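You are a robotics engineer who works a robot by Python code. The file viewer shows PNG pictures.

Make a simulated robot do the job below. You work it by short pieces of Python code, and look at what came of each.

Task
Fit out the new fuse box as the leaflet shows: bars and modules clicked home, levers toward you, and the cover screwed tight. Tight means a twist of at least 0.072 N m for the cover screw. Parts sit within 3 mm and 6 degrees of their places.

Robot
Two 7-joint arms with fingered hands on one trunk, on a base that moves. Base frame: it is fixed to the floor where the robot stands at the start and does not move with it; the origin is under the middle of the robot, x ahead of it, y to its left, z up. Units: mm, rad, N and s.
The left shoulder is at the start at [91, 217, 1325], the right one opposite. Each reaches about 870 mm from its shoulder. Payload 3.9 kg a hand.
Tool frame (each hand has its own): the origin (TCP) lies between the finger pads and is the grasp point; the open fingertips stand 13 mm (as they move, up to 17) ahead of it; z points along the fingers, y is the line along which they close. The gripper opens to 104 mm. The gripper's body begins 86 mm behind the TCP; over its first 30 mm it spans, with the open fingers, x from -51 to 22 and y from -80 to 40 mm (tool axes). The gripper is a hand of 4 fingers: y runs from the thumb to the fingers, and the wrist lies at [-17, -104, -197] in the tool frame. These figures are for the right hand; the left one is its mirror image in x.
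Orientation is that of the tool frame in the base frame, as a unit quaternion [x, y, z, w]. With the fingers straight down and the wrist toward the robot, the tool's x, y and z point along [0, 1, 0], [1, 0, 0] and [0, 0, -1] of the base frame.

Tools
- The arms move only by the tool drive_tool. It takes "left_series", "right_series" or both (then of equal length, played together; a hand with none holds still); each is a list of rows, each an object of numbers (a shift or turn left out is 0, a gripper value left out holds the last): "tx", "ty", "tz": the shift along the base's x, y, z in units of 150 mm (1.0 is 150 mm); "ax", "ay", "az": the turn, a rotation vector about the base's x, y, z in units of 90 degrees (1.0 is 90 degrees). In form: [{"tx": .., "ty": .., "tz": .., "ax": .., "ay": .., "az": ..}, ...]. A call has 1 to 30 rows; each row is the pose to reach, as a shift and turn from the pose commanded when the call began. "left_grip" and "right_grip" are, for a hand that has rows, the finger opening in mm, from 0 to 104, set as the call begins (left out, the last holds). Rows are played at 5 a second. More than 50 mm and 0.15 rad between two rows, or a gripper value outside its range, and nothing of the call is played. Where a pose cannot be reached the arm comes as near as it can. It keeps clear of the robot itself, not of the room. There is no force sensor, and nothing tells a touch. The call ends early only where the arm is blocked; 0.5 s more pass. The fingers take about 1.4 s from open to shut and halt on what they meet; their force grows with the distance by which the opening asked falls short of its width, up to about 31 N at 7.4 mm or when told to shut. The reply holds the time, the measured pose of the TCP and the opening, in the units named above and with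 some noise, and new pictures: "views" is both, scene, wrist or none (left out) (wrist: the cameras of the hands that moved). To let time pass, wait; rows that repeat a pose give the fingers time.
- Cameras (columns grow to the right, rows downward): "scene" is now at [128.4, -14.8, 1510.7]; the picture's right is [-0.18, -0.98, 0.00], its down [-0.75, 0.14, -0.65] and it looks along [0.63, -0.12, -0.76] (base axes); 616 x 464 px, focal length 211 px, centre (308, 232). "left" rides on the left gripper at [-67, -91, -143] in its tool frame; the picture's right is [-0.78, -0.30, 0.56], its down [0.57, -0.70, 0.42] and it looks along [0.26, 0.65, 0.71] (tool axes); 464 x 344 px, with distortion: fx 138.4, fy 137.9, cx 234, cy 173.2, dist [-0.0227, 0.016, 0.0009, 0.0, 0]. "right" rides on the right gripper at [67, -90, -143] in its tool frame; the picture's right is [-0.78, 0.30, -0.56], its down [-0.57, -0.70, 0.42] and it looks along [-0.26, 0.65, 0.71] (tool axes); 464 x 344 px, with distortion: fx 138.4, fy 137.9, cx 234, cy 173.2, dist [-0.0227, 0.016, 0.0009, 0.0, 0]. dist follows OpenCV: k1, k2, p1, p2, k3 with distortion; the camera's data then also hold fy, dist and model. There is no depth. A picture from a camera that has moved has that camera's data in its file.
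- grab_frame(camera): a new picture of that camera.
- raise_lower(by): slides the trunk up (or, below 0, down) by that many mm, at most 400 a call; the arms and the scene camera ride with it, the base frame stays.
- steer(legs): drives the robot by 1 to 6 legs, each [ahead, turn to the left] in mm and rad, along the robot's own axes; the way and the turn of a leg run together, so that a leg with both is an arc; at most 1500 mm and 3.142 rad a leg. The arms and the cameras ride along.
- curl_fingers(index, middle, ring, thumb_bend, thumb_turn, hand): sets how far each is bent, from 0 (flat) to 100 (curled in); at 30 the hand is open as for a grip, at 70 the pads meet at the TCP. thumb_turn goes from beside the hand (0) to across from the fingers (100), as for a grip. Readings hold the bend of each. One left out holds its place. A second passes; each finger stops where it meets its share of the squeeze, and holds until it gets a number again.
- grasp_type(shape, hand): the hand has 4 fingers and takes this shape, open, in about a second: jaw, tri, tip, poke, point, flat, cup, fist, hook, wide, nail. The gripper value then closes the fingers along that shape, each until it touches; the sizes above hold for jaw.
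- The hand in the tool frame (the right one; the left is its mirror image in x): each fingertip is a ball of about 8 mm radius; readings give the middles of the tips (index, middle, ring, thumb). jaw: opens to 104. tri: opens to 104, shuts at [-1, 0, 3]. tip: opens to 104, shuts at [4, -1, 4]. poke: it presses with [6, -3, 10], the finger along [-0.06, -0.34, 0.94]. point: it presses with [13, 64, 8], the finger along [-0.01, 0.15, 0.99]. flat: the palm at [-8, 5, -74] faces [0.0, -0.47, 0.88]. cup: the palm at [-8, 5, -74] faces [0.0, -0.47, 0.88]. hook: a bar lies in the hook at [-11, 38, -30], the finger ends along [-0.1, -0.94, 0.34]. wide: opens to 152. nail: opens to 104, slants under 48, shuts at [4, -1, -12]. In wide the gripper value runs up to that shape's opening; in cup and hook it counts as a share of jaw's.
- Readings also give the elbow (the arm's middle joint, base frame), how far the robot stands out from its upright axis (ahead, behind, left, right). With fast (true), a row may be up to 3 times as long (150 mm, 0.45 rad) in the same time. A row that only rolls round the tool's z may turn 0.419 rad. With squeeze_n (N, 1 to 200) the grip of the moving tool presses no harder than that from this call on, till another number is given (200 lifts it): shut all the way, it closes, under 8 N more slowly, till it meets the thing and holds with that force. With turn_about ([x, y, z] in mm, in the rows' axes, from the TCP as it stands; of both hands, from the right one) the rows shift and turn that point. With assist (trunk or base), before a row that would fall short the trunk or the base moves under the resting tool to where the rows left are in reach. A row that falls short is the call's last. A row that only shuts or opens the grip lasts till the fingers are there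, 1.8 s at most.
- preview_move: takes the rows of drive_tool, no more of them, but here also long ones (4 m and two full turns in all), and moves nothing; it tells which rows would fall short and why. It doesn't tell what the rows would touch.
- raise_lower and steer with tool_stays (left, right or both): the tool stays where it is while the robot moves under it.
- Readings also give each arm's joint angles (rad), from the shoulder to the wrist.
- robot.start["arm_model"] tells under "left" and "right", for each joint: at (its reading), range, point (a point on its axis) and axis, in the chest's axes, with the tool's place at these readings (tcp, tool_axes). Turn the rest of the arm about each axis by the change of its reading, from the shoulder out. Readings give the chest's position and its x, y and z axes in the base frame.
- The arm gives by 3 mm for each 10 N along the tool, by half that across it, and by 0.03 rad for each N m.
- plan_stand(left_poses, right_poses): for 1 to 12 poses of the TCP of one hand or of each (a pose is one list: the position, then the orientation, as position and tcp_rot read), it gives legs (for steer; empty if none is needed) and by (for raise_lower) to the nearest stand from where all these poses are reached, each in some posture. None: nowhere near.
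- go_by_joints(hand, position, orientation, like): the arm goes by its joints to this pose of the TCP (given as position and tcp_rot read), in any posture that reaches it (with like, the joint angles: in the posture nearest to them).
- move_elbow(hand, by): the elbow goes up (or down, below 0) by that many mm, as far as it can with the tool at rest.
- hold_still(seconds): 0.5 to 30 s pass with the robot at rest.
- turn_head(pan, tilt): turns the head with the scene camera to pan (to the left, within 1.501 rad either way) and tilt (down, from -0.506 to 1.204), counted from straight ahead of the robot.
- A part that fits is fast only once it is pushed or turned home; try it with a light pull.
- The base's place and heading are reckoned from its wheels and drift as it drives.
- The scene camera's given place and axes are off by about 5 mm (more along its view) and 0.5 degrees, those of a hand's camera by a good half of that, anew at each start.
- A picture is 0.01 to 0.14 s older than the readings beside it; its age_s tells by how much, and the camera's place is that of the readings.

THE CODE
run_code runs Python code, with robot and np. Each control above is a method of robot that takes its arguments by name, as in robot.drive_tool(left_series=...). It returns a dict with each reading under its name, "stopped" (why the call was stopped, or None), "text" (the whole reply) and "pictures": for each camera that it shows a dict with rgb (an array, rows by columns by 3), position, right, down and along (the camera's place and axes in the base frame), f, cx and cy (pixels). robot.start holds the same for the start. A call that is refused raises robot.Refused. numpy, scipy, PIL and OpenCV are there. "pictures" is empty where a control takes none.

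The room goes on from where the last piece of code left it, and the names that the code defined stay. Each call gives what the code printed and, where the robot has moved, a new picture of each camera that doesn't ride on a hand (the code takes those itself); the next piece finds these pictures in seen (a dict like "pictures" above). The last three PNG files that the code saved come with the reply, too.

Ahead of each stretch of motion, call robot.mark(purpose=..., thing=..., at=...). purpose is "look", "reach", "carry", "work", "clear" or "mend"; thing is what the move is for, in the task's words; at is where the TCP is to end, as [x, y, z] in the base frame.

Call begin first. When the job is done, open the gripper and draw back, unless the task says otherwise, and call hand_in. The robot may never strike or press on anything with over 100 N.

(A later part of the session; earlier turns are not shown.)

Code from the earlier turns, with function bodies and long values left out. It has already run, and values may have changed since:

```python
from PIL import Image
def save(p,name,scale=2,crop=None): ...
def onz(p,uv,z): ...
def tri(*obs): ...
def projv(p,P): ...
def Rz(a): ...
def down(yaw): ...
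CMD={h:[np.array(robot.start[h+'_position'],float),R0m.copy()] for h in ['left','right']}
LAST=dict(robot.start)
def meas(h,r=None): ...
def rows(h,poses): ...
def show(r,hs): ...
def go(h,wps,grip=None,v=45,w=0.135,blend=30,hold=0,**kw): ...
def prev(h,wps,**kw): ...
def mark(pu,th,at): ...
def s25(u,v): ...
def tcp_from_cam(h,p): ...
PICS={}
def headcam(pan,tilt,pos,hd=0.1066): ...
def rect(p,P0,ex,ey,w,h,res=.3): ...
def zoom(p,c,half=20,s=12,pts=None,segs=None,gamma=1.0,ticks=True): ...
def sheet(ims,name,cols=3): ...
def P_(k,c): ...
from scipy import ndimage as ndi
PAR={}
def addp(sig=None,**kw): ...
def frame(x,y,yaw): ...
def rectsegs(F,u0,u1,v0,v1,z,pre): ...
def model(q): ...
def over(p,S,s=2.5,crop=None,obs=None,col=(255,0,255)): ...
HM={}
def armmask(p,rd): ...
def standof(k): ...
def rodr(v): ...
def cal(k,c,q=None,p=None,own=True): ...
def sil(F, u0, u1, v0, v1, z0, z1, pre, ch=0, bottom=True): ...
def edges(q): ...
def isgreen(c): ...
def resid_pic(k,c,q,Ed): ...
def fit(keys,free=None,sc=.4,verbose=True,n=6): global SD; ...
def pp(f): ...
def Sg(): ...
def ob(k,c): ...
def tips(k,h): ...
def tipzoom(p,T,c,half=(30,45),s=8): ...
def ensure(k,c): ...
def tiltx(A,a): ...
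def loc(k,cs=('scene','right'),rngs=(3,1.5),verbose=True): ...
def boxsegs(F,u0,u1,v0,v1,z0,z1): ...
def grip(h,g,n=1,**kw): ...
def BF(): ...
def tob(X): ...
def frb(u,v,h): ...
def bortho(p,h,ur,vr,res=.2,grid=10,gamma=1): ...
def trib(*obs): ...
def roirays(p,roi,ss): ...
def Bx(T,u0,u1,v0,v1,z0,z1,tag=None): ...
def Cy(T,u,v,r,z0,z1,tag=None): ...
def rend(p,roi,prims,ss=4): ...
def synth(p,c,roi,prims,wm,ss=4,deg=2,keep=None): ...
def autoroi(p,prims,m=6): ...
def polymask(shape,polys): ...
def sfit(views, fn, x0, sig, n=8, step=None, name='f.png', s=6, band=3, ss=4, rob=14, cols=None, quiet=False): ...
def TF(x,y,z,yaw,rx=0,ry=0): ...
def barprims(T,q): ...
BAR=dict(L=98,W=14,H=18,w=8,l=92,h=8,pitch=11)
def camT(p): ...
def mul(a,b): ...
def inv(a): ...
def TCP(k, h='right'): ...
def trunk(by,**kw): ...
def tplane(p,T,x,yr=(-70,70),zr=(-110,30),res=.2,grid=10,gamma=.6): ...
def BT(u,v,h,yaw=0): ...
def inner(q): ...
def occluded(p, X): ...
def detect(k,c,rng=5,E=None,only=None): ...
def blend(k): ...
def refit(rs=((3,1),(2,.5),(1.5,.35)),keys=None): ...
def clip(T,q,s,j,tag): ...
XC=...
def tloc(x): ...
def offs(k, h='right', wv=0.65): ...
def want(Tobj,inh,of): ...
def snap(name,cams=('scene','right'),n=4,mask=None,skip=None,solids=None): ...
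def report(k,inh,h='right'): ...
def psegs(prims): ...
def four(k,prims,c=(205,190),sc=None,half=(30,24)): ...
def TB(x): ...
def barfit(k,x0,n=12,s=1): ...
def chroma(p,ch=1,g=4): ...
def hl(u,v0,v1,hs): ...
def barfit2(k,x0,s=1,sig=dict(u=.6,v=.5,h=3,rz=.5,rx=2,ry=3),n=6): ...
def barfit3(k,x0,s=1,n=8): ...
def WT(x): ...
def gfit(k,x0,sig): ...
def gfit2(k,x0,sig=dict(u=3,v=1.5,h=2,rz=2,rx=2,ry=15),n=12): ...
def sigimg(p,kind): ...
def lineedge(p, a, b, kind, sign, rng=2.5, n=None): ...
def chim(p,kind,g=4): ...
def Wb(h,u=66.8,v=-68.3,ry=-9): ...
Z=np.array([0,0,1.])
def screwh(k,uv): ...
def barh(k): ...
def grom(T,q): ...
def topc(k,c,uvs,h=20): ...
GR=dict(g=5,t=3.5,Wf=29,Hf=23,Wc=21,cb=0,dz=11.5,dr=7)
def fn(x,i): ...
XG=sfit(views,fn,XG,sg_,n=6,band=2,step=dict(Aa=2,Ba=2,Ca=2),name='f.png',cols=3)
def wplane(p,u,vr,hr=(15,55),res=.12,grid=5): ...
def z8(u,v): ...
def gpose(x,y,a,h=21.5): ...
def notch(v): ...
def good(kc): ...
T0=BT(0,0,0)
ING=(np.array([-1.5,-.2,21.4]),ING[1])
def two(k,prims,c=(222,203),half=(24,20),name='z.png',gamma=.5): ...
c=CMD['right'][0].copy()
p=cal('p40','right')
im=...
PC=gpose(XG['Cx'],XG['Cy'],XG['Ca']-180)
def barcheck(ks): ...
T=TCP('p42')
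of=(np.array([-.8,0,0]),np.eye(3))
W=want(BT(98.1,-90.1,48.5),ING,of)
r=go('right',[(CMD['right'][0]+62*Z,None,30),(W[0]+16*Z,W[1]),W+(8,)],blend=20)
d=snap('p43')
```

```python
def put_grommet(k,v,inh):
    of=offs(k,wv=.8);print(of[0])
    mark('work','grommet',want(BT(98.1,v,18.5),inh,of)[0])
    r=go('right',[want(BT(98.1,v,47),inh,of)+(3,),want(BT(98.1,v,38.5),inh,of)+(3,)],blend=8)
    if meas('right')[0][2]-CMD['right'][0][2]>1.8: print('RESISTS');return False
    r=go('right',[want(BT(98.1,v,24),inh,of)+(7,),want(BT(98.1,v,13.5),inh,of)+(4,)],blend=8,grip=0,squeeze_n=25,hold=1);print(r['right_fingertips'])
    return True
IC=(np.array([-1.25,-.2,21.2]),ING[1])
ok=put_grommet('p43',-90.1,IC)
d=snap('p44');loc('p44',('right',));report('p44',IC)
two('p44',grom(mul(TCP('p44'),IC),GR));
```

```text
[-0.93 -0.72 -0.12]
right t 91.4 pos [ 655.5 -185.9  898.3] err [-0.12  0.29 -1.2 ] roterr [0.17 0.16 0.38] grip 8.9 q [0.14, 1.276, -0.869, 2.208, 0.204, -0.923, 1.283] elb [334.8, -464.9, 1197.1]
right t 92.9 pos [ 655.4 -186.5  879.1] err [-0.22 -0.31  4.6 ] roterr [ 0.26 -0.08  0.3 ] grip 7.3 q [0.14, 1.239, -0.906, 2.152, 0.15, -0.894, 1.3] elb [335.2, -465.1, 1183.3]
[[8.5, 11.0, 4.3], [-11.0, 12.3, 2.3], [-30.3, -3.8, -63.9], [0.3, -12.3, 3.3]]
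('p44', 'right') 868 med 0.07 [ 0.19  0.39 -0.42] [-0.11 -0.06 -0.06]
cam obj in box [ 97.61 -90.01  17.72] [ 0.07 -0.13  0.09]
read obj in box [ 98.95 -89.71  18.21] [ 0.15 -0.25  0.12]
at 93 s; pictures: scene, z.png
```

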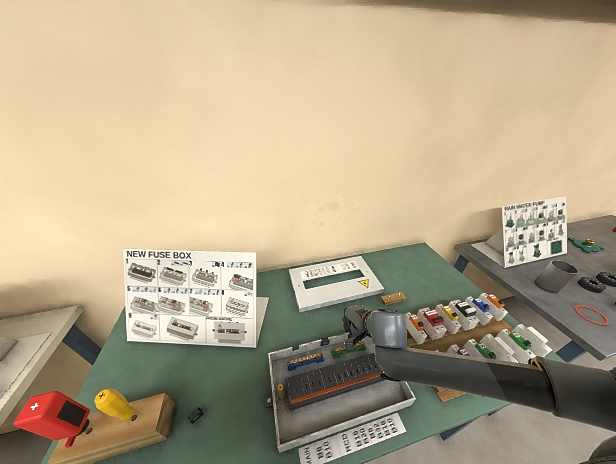

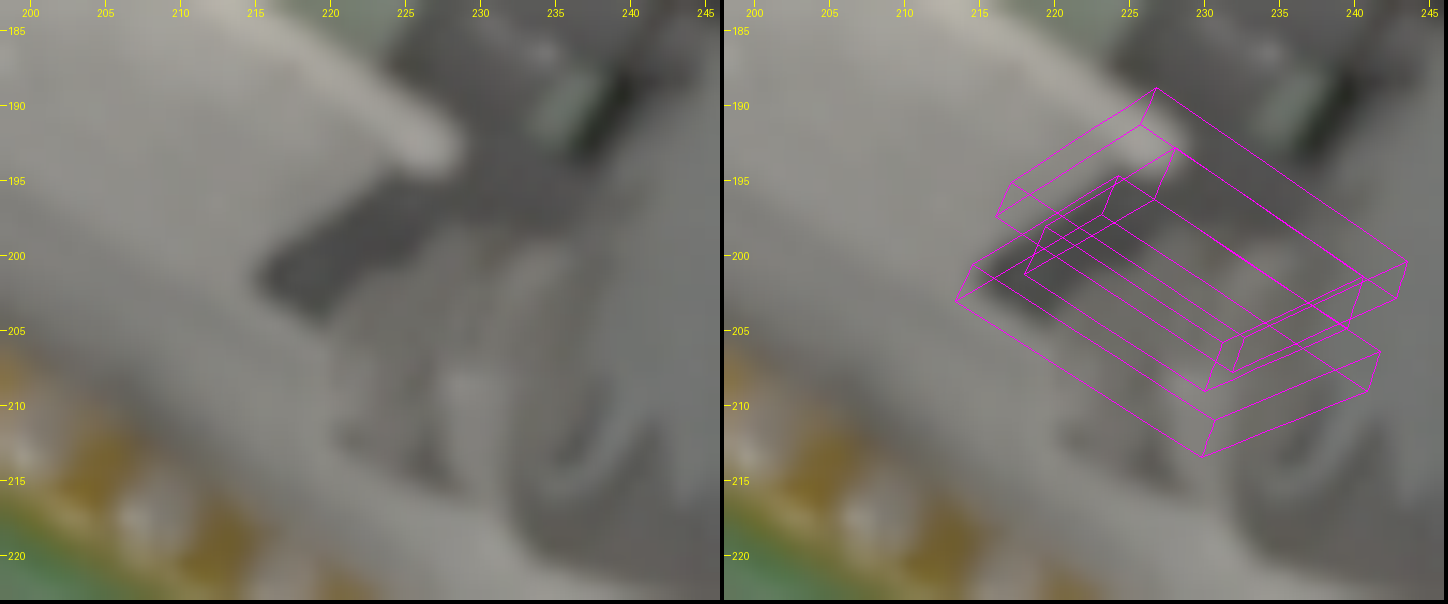

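```python
c=CMD['right'][0].copy()
PA,AA=gpose(XG['Ax'],XG['Ay'],XG['Aa'])
prev('right',[(c+48*Z,None,25),(np.r_[c[:2]+[-10,40],PAR['tz']+115],None),(PA+[10,-50,100],AA),(PA+55*Z,AA)])
mark('clear','grommet',c+48*Z)
go('right',[(c+4.5*Z,None,5)],blend=2)
go('right',[(c+6*Z,None,1),(c+48*Z,None,25)],grip=27,blend=10)
snap('p45');loc('p45')
import inspect
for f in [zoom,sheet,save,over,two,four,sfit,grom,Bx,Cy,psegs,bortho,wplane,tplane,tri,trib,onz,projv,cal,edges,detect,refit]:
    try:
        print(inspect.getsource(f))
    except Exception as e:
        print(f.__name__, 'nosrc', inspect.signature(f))
```

```text
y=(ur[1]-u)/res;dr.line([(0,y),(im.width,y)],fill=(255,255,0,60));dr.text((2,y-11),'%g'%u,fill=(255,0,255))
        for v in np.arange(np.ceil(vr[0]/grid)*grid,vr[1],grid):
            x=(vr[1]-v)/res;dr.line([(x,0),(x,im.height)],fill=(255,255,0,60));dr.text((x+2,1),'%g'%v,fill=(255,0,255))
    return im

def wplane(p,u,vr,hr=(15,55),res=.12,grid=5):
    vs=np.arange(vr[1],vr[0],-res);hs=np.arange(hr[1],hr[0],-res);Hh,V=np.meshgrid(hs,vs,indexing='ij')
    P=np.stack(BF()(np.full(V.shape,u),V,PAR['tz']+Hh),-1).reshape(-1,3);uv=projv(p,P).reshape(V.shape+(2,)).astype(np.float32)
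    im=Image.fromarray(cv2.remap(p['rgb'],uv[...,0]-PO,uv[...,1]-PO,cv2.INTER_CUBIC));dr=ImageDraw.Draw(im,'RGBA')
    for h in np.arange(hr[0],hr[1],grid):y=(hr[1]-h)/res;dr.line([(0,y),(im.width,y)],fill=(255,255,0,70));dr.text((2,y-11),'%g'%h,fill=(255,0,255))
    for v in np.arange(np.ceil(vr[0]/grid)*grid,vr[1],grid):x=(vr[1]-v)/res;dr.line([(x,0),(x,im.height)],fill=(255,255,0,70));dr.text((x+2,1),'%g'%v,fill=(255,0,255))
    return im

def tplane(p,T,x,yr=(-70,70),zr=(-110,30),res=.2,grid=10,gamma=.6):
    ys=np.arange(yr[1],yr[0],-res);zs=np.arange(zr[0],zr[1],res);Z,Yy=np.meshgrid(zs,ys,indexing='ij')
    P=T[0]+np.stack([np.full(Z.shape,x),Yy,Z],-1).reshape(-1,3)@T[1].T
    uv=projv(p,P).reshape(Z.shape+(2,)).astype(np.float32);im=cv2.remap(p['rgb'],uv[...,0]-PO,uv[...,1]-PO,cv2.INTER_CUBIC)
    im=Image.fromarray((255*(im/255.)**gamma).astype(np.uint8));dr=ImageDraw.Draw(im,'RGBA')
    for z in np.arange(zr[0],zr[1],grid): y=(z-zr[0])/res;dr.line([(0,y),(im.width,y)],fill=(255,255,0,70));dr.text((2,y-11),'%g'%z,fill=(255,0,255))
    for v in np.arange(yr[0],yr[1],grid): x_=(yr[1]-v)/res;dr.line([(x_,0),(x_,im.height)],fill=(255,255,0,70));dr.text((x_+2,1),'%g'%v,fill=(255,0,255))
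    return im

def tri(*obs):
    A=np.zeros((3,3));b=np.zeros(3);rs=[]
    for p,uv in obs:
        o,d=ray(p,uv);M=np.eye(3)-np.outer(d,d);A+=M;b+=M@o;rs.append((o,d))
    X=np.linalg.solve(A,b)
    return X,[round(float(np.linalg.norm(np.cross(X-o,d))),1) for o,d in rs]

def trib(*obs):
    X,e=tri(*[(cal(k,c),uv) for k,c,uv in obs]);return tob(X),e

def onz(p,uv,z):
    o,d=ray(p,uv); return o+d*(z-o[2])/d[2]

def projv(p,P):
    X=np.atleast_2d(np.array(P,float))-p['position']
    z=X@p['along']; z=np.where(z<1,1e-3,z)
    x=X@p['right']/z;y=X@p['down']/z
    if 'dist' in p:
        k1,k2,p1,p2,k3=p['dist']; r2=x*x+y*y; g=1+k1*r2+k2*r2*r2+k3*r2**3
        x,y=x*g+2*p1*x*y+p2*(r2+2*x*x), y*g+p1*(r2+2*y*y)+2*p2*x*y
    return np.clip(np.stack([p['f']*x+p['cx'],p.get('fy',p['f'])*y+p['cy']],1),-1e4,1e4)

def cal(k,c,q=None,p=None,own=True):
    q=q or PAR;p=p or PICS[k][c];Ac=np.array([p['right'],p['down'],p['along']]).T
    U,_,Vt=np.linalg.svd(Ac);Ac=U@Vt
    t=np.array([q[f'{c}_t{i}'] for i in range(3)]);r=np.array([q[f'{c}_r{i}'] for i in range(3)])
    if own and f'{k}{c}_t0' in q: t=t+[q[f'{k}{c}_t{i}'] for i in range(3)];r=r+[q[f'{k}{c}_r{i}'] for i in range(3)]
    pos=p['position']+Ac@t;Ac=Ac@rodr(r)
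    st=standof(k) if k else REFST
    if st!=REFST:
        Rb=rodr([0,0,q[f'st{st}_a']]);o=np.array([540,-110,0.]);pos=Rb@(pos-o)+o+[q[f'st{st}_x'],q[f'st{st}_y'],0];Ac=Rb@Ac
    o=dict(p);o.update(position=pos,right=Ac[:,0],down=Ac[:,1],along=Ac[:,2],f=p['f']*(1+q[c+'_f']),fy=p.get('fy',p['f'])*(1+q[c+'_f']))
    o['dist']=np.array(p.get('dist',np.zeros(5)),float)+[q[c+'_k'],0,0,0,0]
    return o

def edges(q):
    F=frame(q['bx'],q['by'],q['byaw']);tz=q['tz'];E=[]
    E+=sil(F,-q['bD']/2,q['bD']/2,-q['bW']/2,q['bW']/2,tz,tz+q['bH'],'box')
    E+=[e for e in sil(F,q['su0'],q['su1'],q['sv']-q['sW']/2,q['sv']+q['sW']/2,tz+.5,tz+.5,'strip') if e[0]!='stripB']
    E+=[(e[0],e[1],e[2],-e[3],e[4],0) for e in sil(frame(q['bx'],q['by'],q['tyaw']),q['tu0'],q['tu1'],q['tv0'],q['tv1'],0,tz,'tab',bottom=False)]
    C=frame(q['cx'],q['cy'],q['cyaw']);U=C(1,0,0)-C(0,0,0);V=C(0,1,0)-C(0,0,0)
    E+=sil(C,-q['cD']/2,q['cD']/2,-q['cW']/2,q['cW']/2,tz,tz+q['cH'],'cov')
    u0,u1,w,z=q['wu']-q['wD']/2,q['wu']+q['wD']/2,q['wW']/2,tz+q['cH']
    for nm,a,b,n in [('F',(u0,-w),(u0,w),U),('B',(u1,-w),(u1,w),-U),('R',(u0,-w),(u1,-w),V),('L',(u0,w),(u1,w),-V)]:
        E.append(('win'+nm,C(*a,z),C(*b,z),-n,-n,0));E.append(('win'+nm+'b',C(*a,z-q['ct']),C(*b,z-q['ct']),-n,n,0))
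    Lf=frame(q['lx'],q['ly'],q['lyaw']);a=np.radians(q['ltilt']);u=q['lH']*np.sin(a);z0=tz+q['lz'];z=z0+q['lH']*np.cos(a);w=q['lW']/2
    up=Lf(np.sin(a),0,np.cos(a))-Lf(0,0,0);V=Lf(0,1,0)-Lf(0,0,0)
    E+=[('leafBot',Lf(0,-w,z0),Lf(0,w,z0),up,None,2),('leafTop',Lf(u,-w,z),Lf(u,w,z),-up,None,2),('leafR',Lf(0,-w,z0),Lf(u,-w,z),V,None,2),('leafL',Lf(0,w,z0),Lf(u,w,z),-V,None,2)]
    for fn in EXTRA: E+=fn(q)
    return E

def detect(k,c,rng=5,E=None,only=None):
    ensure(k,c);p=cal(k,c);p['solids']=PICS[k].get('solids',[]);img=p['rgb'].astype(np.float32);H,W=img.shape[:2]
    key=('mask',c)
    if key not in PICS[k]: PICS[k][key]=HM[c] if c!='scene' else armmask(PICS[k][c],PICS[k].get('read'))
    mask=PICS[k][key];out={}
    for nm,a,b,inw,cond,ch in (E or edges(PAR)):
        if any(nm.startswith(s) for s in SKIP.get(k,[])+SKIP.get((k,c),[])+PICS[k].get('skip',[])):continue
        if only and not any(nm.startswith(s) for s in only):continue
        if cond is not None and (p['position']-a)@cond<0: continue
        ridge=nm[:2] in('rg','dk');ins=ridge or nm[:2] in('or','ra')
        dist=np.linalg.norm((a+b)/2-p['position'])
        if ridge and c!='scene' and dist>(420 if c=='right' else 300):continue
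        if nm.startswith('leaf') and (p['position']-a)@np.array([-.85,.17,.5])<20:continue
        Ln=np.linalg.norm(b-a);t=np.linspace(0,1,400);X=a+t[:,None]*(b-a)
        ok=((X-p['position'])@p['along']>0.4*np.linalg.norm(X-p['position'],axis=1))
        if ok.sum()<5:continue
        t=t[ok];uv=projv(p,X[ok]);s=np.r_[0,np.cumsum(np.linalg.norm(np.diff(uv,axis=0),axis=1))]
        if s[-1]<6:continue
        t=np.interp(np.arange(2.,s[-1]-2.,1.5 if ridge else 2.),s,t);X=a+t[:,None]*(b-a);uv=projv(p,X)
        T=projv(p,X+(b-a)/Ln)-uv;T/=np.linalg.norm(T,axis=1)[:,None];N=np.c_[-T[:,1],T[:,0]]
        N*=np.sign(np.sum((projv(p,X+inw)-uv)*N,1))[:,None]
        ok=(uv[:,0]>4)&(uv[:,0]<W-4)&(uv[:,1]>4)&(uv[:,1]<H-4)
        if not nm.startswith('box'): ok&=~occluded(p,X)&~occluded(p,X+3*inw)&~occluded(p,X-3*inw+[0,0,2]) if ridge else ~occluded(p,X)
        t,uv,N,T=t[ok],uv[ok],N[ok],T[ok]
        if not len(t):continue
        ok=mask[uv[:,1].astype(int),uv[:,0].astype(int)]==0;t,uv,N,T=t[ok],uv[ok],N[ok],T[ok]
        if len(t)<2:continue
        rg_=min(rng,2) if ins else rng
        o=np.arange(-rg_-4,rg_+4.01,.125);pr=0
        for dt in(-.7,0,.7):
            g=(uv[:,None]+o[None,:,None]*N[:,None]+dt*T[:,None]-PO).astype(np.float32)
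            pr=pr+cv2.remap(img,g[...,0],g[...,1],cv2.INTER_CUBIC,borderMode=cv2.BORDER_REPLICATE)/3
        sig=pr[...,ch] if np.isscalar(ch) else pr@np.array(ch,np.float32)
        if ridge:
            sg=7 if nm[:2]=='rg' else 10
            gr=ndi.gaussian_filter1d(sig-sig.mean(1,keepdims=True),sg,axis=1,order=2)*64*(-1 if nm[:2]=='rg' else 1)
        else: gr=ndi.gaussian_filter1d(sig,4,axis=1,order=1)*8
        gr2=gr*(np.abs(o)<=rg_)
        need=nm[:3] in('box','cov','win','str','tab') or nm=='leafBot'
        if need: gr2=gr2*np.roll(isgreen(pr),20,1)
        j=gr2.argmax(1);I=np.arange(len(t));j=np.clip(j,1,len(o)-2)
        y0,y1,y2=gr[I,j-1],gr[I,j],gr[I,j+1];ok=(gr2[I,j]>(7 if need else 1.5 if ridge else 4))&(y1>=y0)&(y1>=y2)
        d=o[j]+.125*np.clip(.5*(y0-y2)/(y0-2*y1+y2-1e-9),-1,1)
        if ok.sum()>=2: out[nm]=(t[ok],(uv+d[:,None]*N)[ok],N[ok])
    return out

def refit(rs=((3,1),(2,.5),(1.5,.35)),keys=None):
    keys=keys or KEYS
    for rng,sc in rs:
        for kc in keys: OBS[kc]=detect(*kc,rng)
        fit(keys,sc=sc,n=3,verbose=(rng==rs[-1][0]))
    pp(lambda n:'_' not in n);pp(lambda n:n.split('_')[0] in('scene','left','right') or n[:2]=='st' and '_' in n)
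at 96 s; pictures: scene
```

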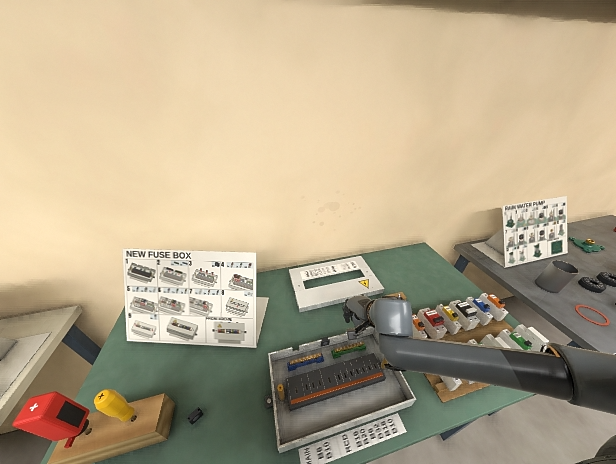

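```python
show(LAST,['right'])
Image.fromarray(PICS['p45']['right']['rgb']).resize((464*3,344*3),Image.LANCZOS).save('a.png')
prev('right',[(np.r_[c[:2]+[-10,40],PAR['tz']+115],None),(PA+[10,-50,100],AA),(PA+55*Z,AA)]);
```

```text
right t 95.7 pos [ 654.3 -185.6  921.7] err [-1.32  0.59 -0.8 ] roterr [0.33 0.17 0.3 ] grip 25.3 q [0.157, 1.333, -0.843, 2.271, 0.262, -0.949, 1.286] elb [336.5, -471.8, 1210.6]
13 every row is in reach
right fingertips at the last pose, as now bent (base frame): [[532.0, 271.0, 912.0], [543.0, 255.0, 912.0], [532.0, 223.0, 970.0], [501.0, 238.0, 913.0]]
at 96 s; pictures: scene, a.png
```

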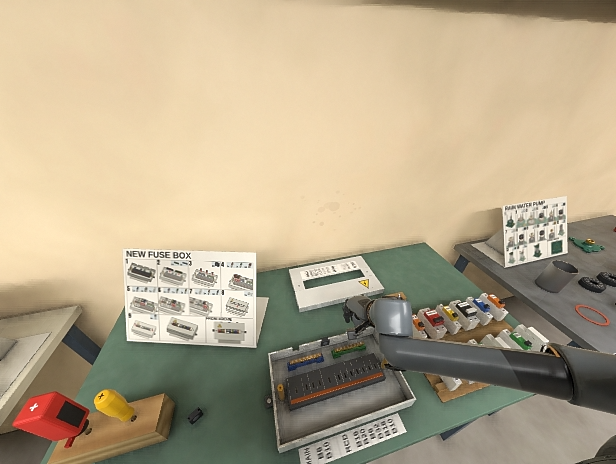

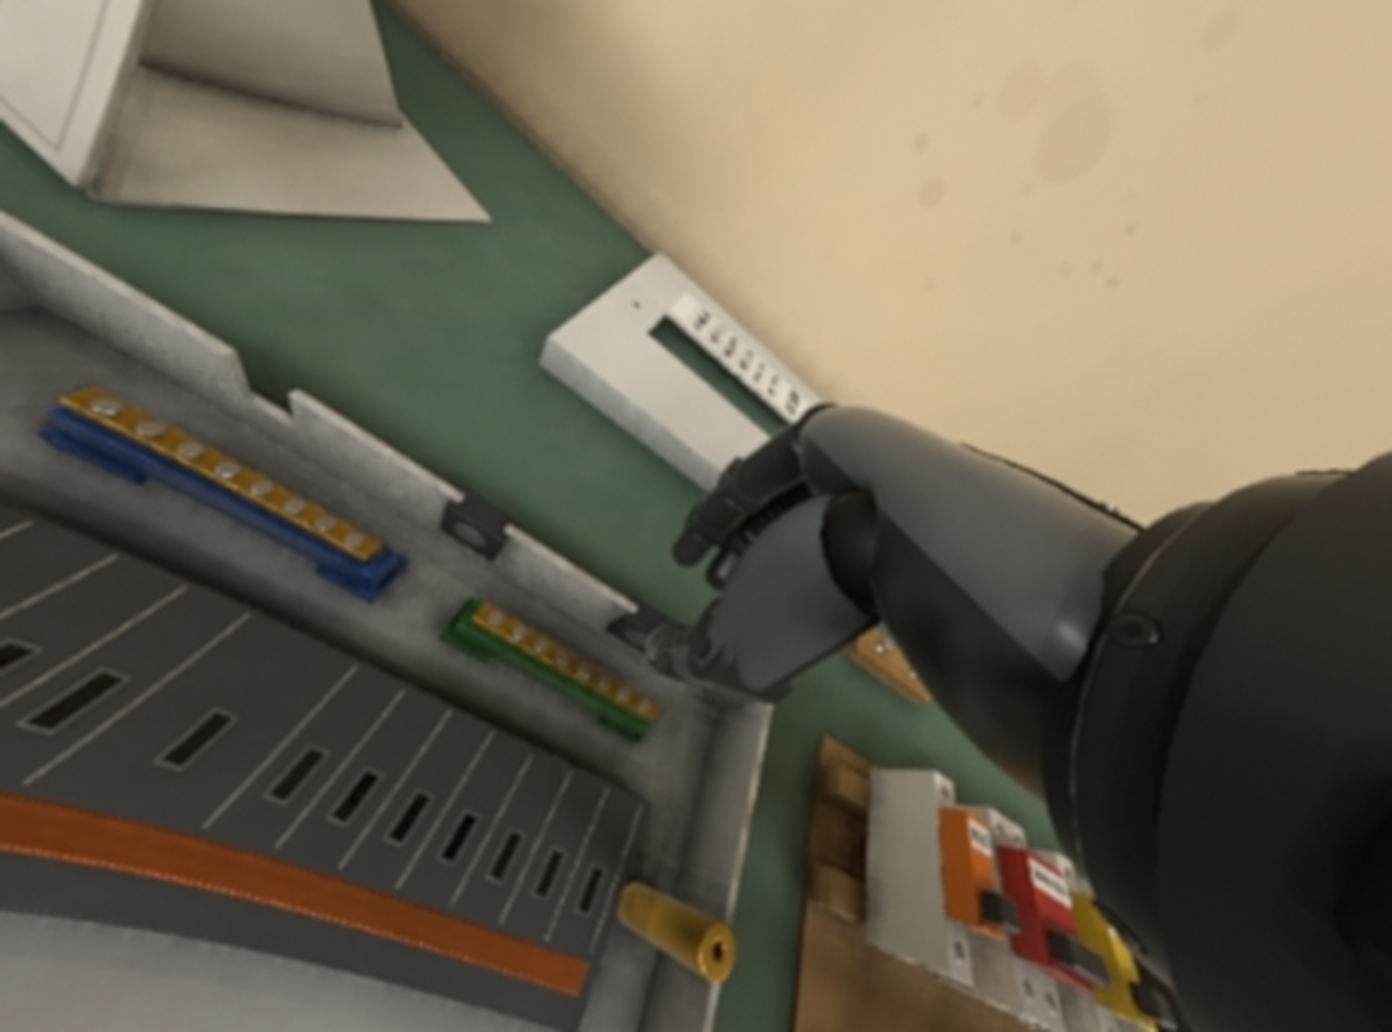

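```python
mark('reach','grommet',PA)
go('right',[(np.r_[c[:2]+[-10,40],PAR['tz']+112],None),(PA+[10,-50,90],AA),(PA+42*Z,AA,25)],grip=30,squeeze_n=15)
snap('p46');loc('p46')
TA=(np.array([XG['Ax'],XG['Ay'],PAR['tz']]),Rz(XG['Aa']))
k='p46'
pr=grom(TA,XG)
four(k,pr,c=projv(cal(k,'right'),pr[0][1])[0])
print(offs(k))
```

```text
right t 99.0 pos [519.9 252.1 902.6] err [-0.22 -0.25 -0.59] roterr [0.   0.   0.11] grip 28.1 q [0.712, 0.129, -1.45, 1.733, 0.093, -1.36, 1.227] elb [456.1, -171.6, 1079.3]
('p46', 'scene') 571 med 0.10 [0.16 0.18 0.12] [ 0.03 -0.01  0.01]
('p46', 'right') 286 med 0.18 [ 0.04 -0.84 -0.52] [ 0.   -0.21 -0.01]
(array([-0.88,  0.55, -0.33]), array([[ 1., -0.,  0.],
       [ 0.,  1., -0.],
       [-0.,  0.,  1.]]))
at 99 s; pictures: scene, z.png
```

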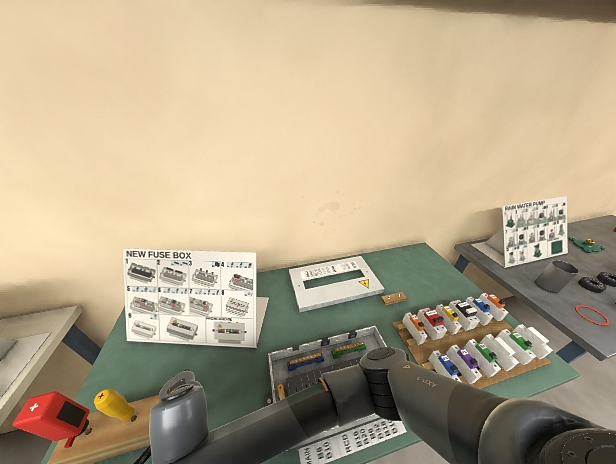

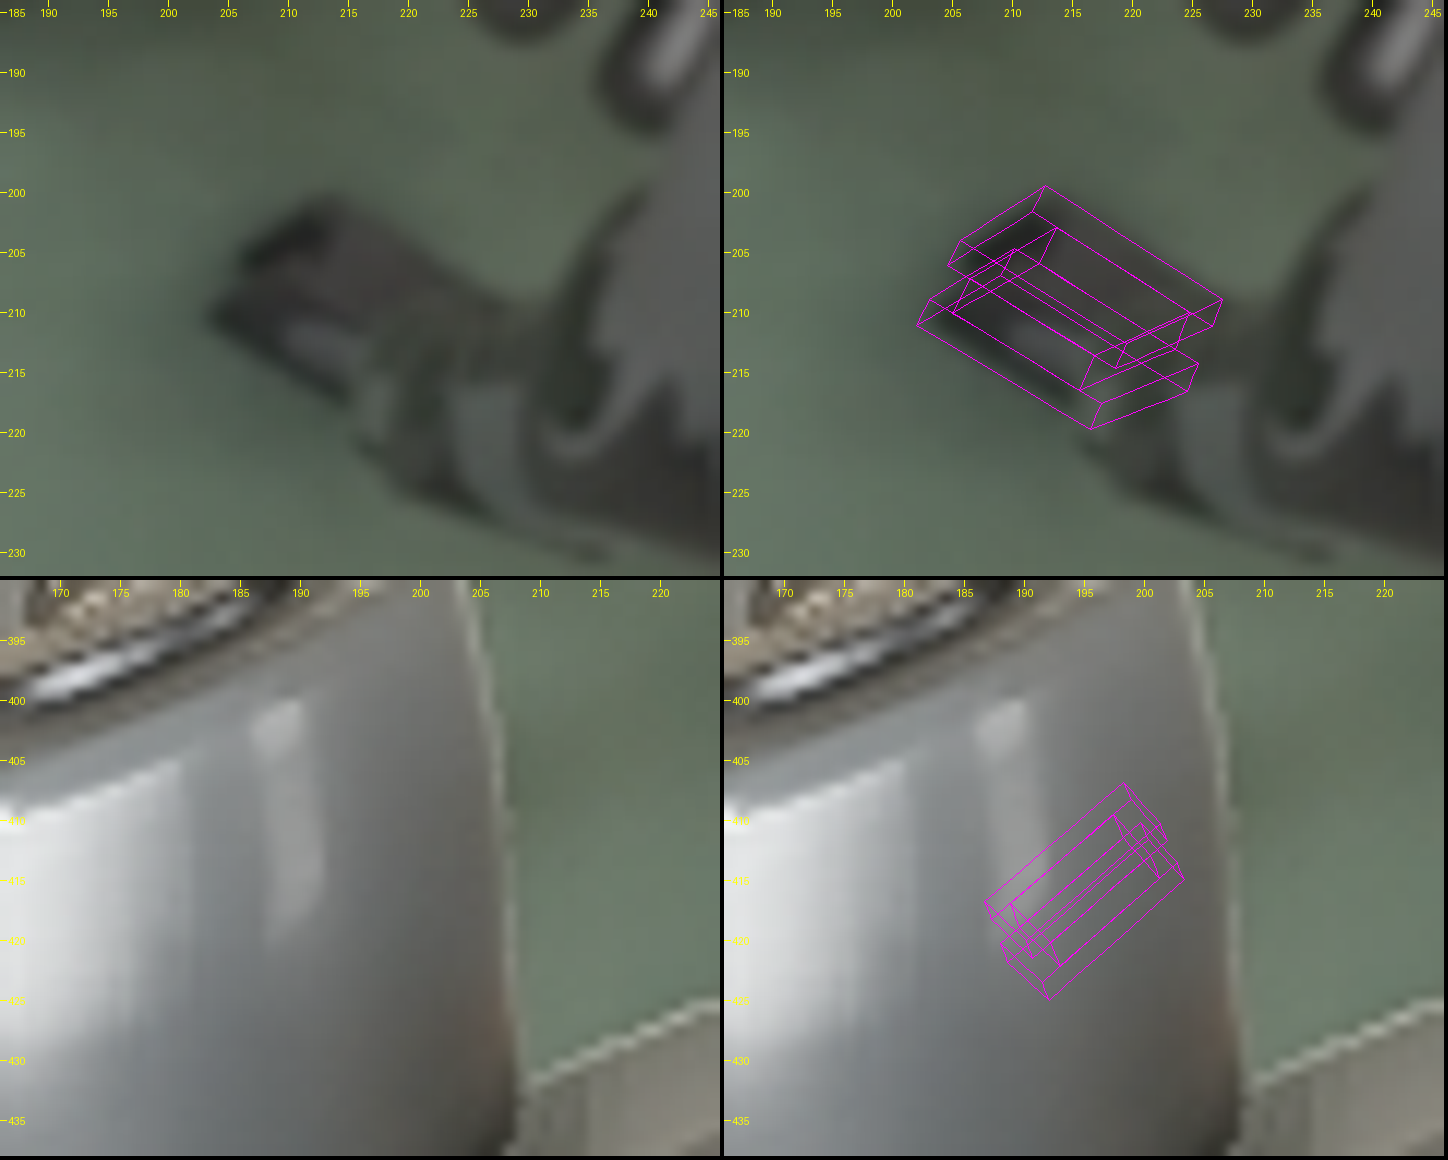

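```python
of=offs('p46',wv=.5)
go('right',[(PA-of[0],AA,25)],blend=10)
r=grip('right',0,squeeze_n=15);print(r['right_fingertips'])
Tn=want(BT(98.1,90.3,48.5),ING,(np.array([-.6,.4,-.5]),np.eye(3)))
mark('carry','grommet',Tn[0])
c=CMD['right'][0].copy()
go('right',[(c+25*Z,None,20),(c+[15,-30,80],None),(Tn[0]+[-5,25,28],Tn[1]),(Tn[0]+10*Z,Tn[1],25),(Tn[0],Tn[1],10)],blend=20)
snap('p47');loc('p47');k='p47'
report(k,ING)
pr=grom(mul(TCP(k),ING),XG)
four(k,pr,c=(222,205))
```

```text
right t 100.0 pos [519.2 253.4 862.1] err [-1.65  1.42  0.53] roterr [0.   0.   0.11] grip 28.1 q [0.672, 0.12, -1.496, 1.627, 0.042, -1.258, 1.257] elb [444.6, -171.0, 1069.0]
right t 101.5 pos [519.3 253.3 862.2] err [-1.55  1.32  0.63] roterr [0.   0.   0.11] grip 7.1 q [0.672, 0.12, -1.494, 1.628, 0.042, -1.258, 1.257] elb [442.3, -170.4, 1070.0]
[[8.0, 11.8, 3.7], [-10.0, 12.4, 4.1], [-30.2, -7.5, -58.8], [0.6, -11.7, 3.1]]
right t 104.2 pos [634.2  -8.7 910.6] err [-1.07 -0.92  0.52] roterr [-0.23 -0.17  0.28] grip 7.2 q [0.433, 0.768, -1.14, 2.135, 0.059, -1.393, 1.356] elb [410.4, -362.7, 1101.3]
('p47', 'scene') 586 med 0.10 [0.21 0.09 0.12] [ 0.02 -0.01  0.01]
('p47', 'right') 846 med 0.16 [-0.69  0.72  0.02] [-0.12  0.04 -0.07]
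cam obj in box [96.49 89.72 48.12] [-0.32  0.    0.19]
read obj in box [97.55 88.94 49.52] [-0.25 -0.14  0.28]
at 104 s; pictures: scene, z.png
```

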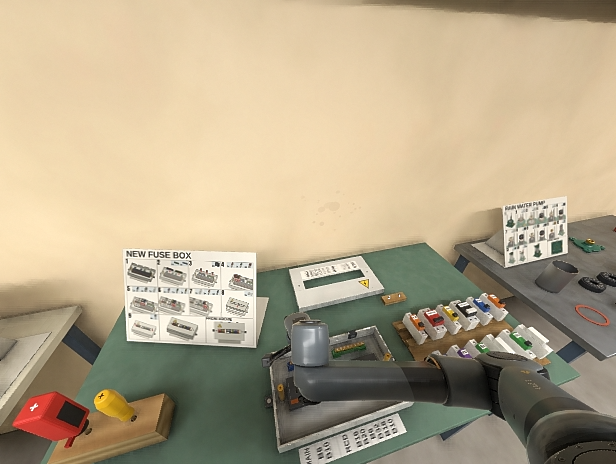

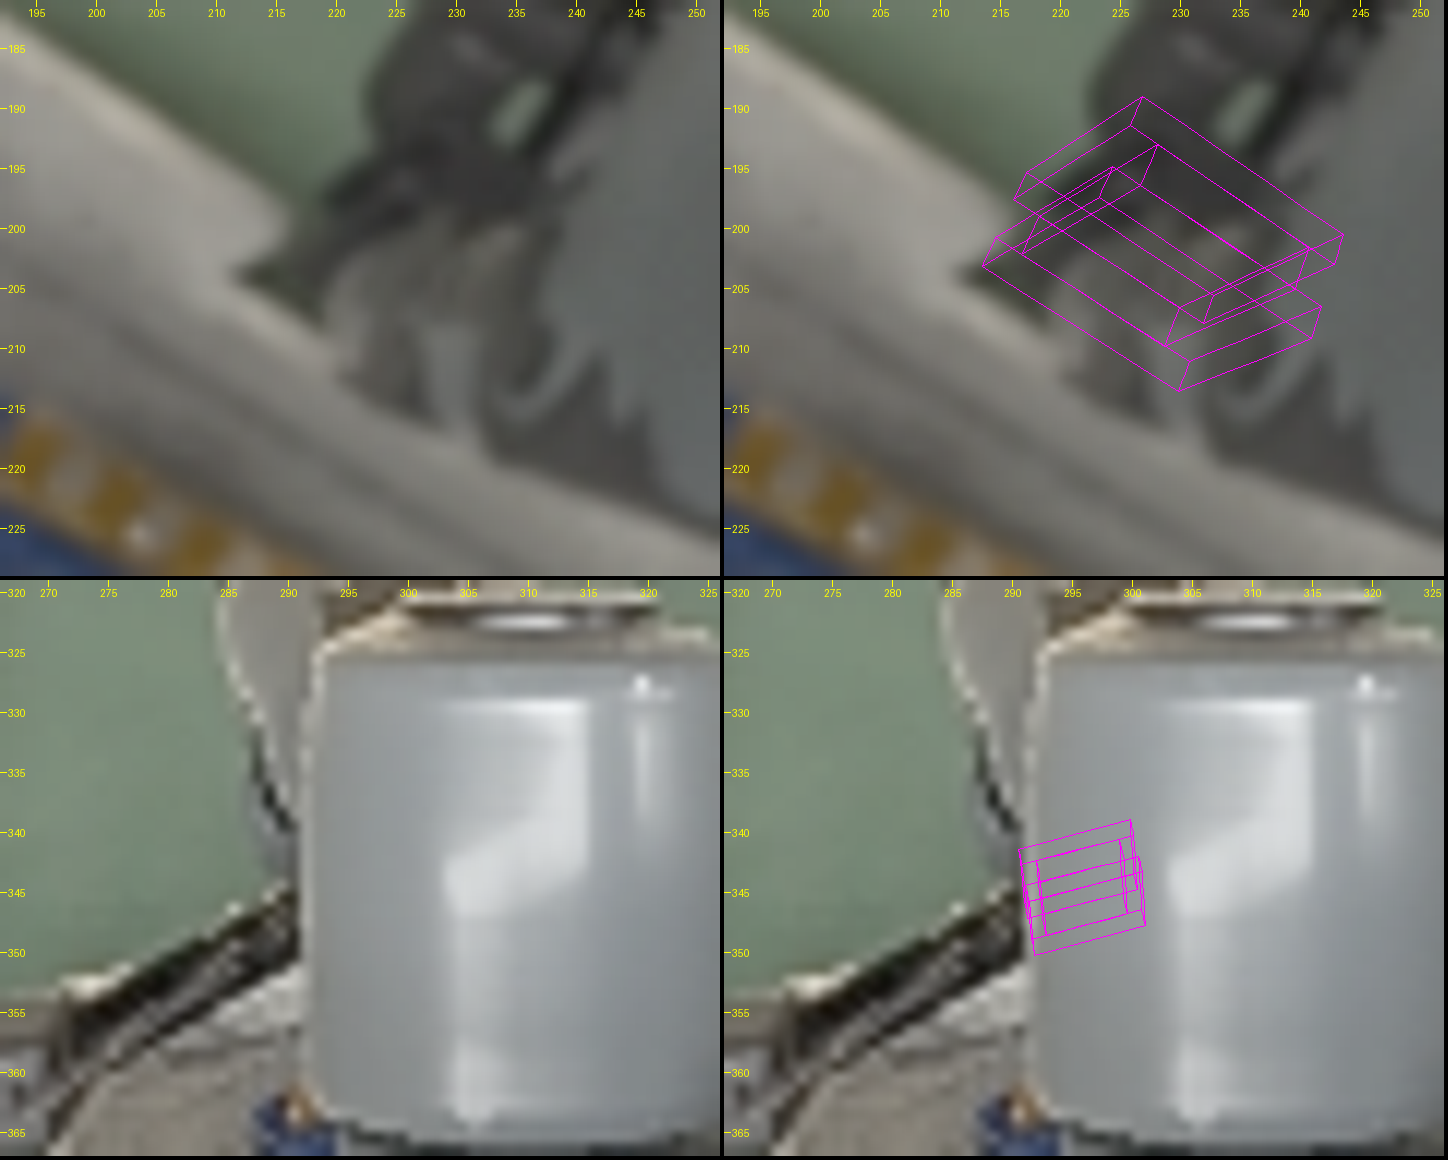

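```python
for kk in ['p41','p42','p43','p44','p47']:
    print(kk,tob(PICS[kk]['cmd']['right'][0]),PICS[kk]['read']['right_grip_width'])
ims=[]
for kk in ['p42','p44','p47']:
    if 'right' in PICS[kk]:
        ims+= [zoom(cal(kk,'right'),(220,201),(14,12),22,gamma=.45)]
for kk in ['p42','p44','p47']:
    if 'right' in PICS[kk]:
        ims+= [zoom(cal(kk,'right'),(220,201),(14,12),22,gamma=.45,segs=psegs(grom(mul(TCP(kk),ING),XG)))]
sheet(ims,'z.png',3)
```

```text
p41 [ 150.34 -214.61   21.5 ] 29.3
p42 [ 150.34 -214.61   21.5 ] 9.3
p43 [ 99.1  -88.66  69.9 ] 8.9
p44 [ 99.31 -88.2   34.82] 7.3
p47 [98.85 91.37 70.4 ] 7.2
at 104 s; pictures: z.png
```

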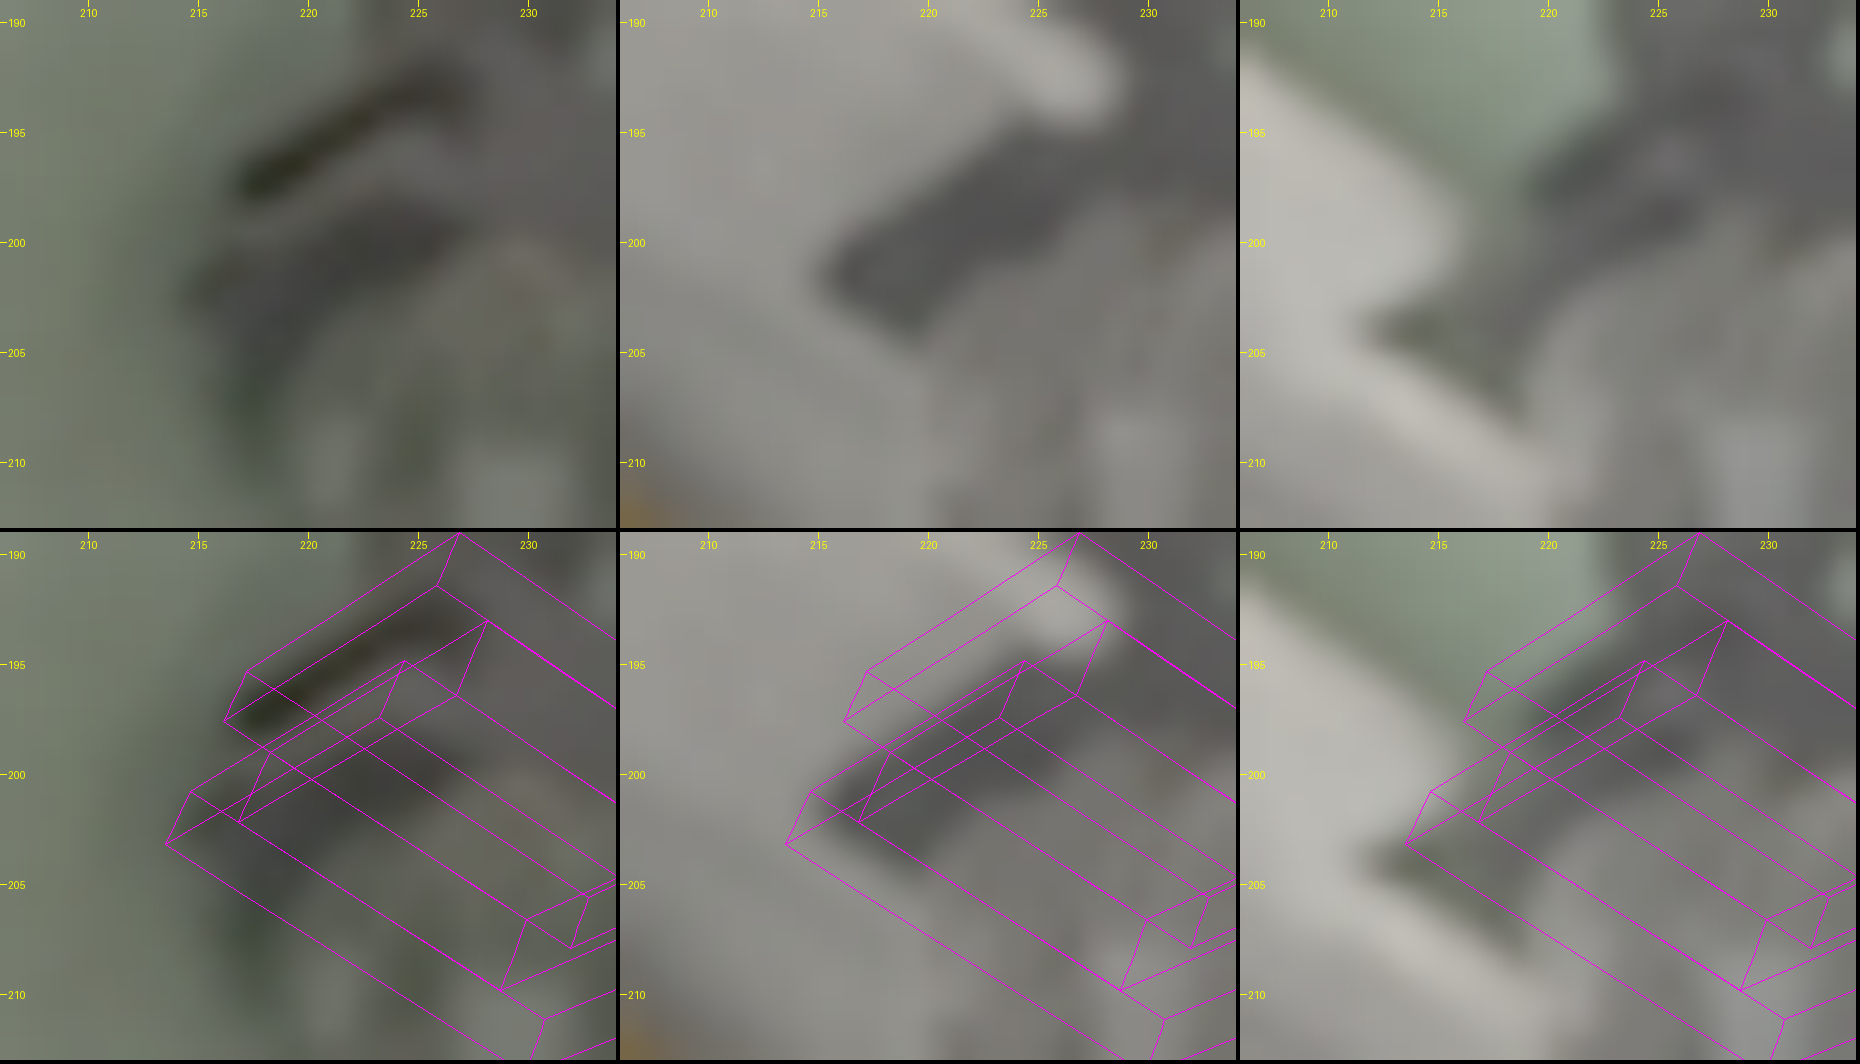

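```python
ims=[]
for kk in ['p42','p43','p47']:
    ims+= [zoom(cal(kk,'right'),(224,201),(16,14),19,gamma=.6)]
def contrast(p,lo=15,hi=110):
    q=dict(p);q['rgb']=(255*np.clip((p['rgb'].astype(float)-lo)/(hi-lo),0,1)).astype(np.uint8);return q
for kk in ['p42','p43','p47']:
    ims+= [zoom(contrast(cal(kk,'right'),15,75),(224,201),(16,14),19)]
sheet(ims,'z.png',3)
for kk in ['p42','p43','p47']: print(PICS[kk]['read']['right_fingertips'])
```

```text
[[8.2, 11.9, 3.5], [-11.1, 12.6, 4.1], [-30.1, -7.6, -54.4], [-0.3, -13.2, 2.9]]
[[8.2, 11.9, 3.5], [-11.2, 12.5, 2.9], [-30.1, -5.1, -63.2], [0.3, -12.3, 3.3]]
[[8.0, 11.8, 3.7], [-10.0, 12.4, 4.1], [-30.2, -4.8, -63.0], [0.6, -11.7, 3.1]]
at 104 s; pictures: z.png
```

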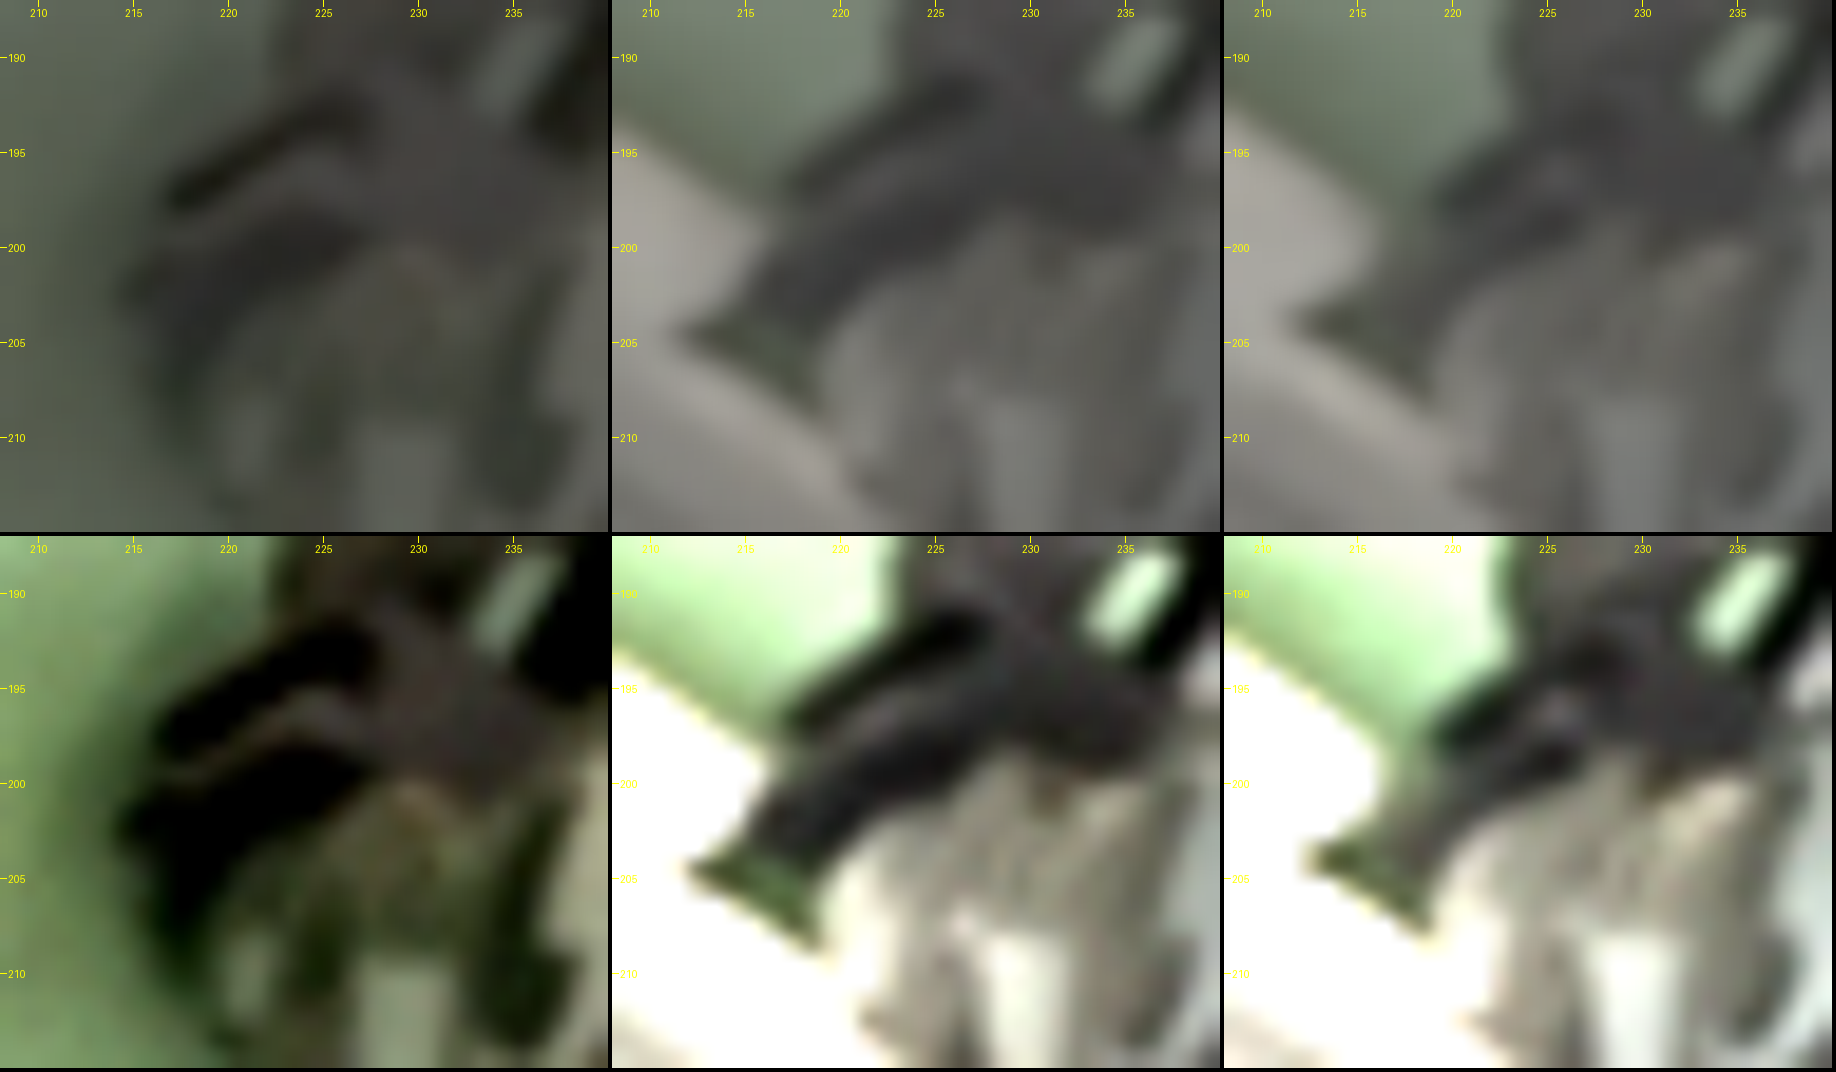

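```python
from scipy.optimize import least_squares
def shiftfit(pa,pb,poly,x0=(0,0)):
    a=pa['rgb'].astype(np.float32);b=pb['rgb'].astype(np.float32)
    m=polymask(a.shape,[poly])>0;yy,xx=np.nonzero(m)
    def f(x):
        v=np.stack([ndi.map_coordinates(b[...,c],[yy+x[1],xx+x[0]],order=3) for c in range(3)],1)
        return (v*x[2]-a[yy,xx]).ravel()
    s=least_squares(f,[*x0,1],diff_step=None);return s.x,np.sqrt(np.mean(s.fun**2))
a,b=PICS['p43']['right'],PICS['p47']['right']
print('grommet',shiftfit(a,b,[(217,194),(221,191.5),(224,195),(222,199),(218,200),(217,198)],(1.5,1)))
print('notch',shiftfit(a,b,[(205,188),(214,194),(213,201),(214,206),(217,210),(214,212),(205,204)]))
T=TCP('p47');p=cal('p47','right');X=T[0]+T[1]@[12.2,4,15]
print([projv(p,X+T[1][:,i])[0]-projv(p,X)[0] for i in range(3)])
report('p43',ING);report('p47',ING);report('p44',ING)
```

```text
grommet (array([1.49, 1.  , 0.94]), np.float64(4.216296678875566))
notch (array([0. , 0. , 0.9]), np.float64(9.936247101560472))
[array([-0.61, -0.4 ]), array([ 0.28, -0.6 ]), array([-0.36,  0.23])]
cam obj in box [ 97.82 -90.64  48.29] [0.1  0.18 0.15]
read obj in box [ 97.91 -91.29  48.71] [ 0.09 -0.    0.28]
cam obj in box [96.49 89.72 48.12] [-0.32  0.    0.19]
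read obj in box [97.55 88.94 49.52] [-0.25 -0.14  0.28]
cam obj in box [ 97.61 -90.26  17.52] [ 0.07 -0.13  0.09]
read obj in box [ 98.95 -89.96  18.01] [ 0.15 -0.25  0.12]
at 104 s; pictures: none, as the robot has not moved
```

```python
INA=(np.array([-3.9,-.2,21.4]),ING[1])
ok=put_grommet('p47',90.3,INA)
snap('p48');loc('p48');report('p48',INA)
```

```text
[-1.94 -0.38 -0.61]
right t 105.5 pos [634.7  -5.3 900.7] err [-1.65 -0.69  0.51] roterr [ 0.04 -0.28 -0.16] grip 7.1 q [0.426, 0.75, -1.148, 2.101, 0.04, -1.372, 1.37] elb [405.2, -358.5, 1094.5]
right t 106.9 pos [636.4  -5.2 879.2] err [ 0.05 -0.59  4.01] roterr [ 0.11 -0.04  0.  ] grip 5.0 q [0.407, 0.735, -1.164, 2.044, 0.012, -1.318, 1.381] elb [401.9, -354.6, 1091.0]
[[8.4, 10.8, 4.0], [-10.9, 11.4, 3.7], [-30.5, -4.5, -63.9], [0.6, -11.7, 3.1]]
('p48', 'scene') 590 med 0.09 [ 0.12 -0.1   0.1 ] [ 0.01 -0.01 -0.  ]
('p48', 'right') 739 med 0.15 [-1.02  0.94 -0.48] [-0.03  0.01 -0.  ]
cam obj in box [98.03 90.4  17.39] [ 0.43  0.   -0.3 ]
read obj in box [100.05  90.02  18.09] [ 0.41 -0.02 -0.2 ]
at 107 s; pictures: scene
```

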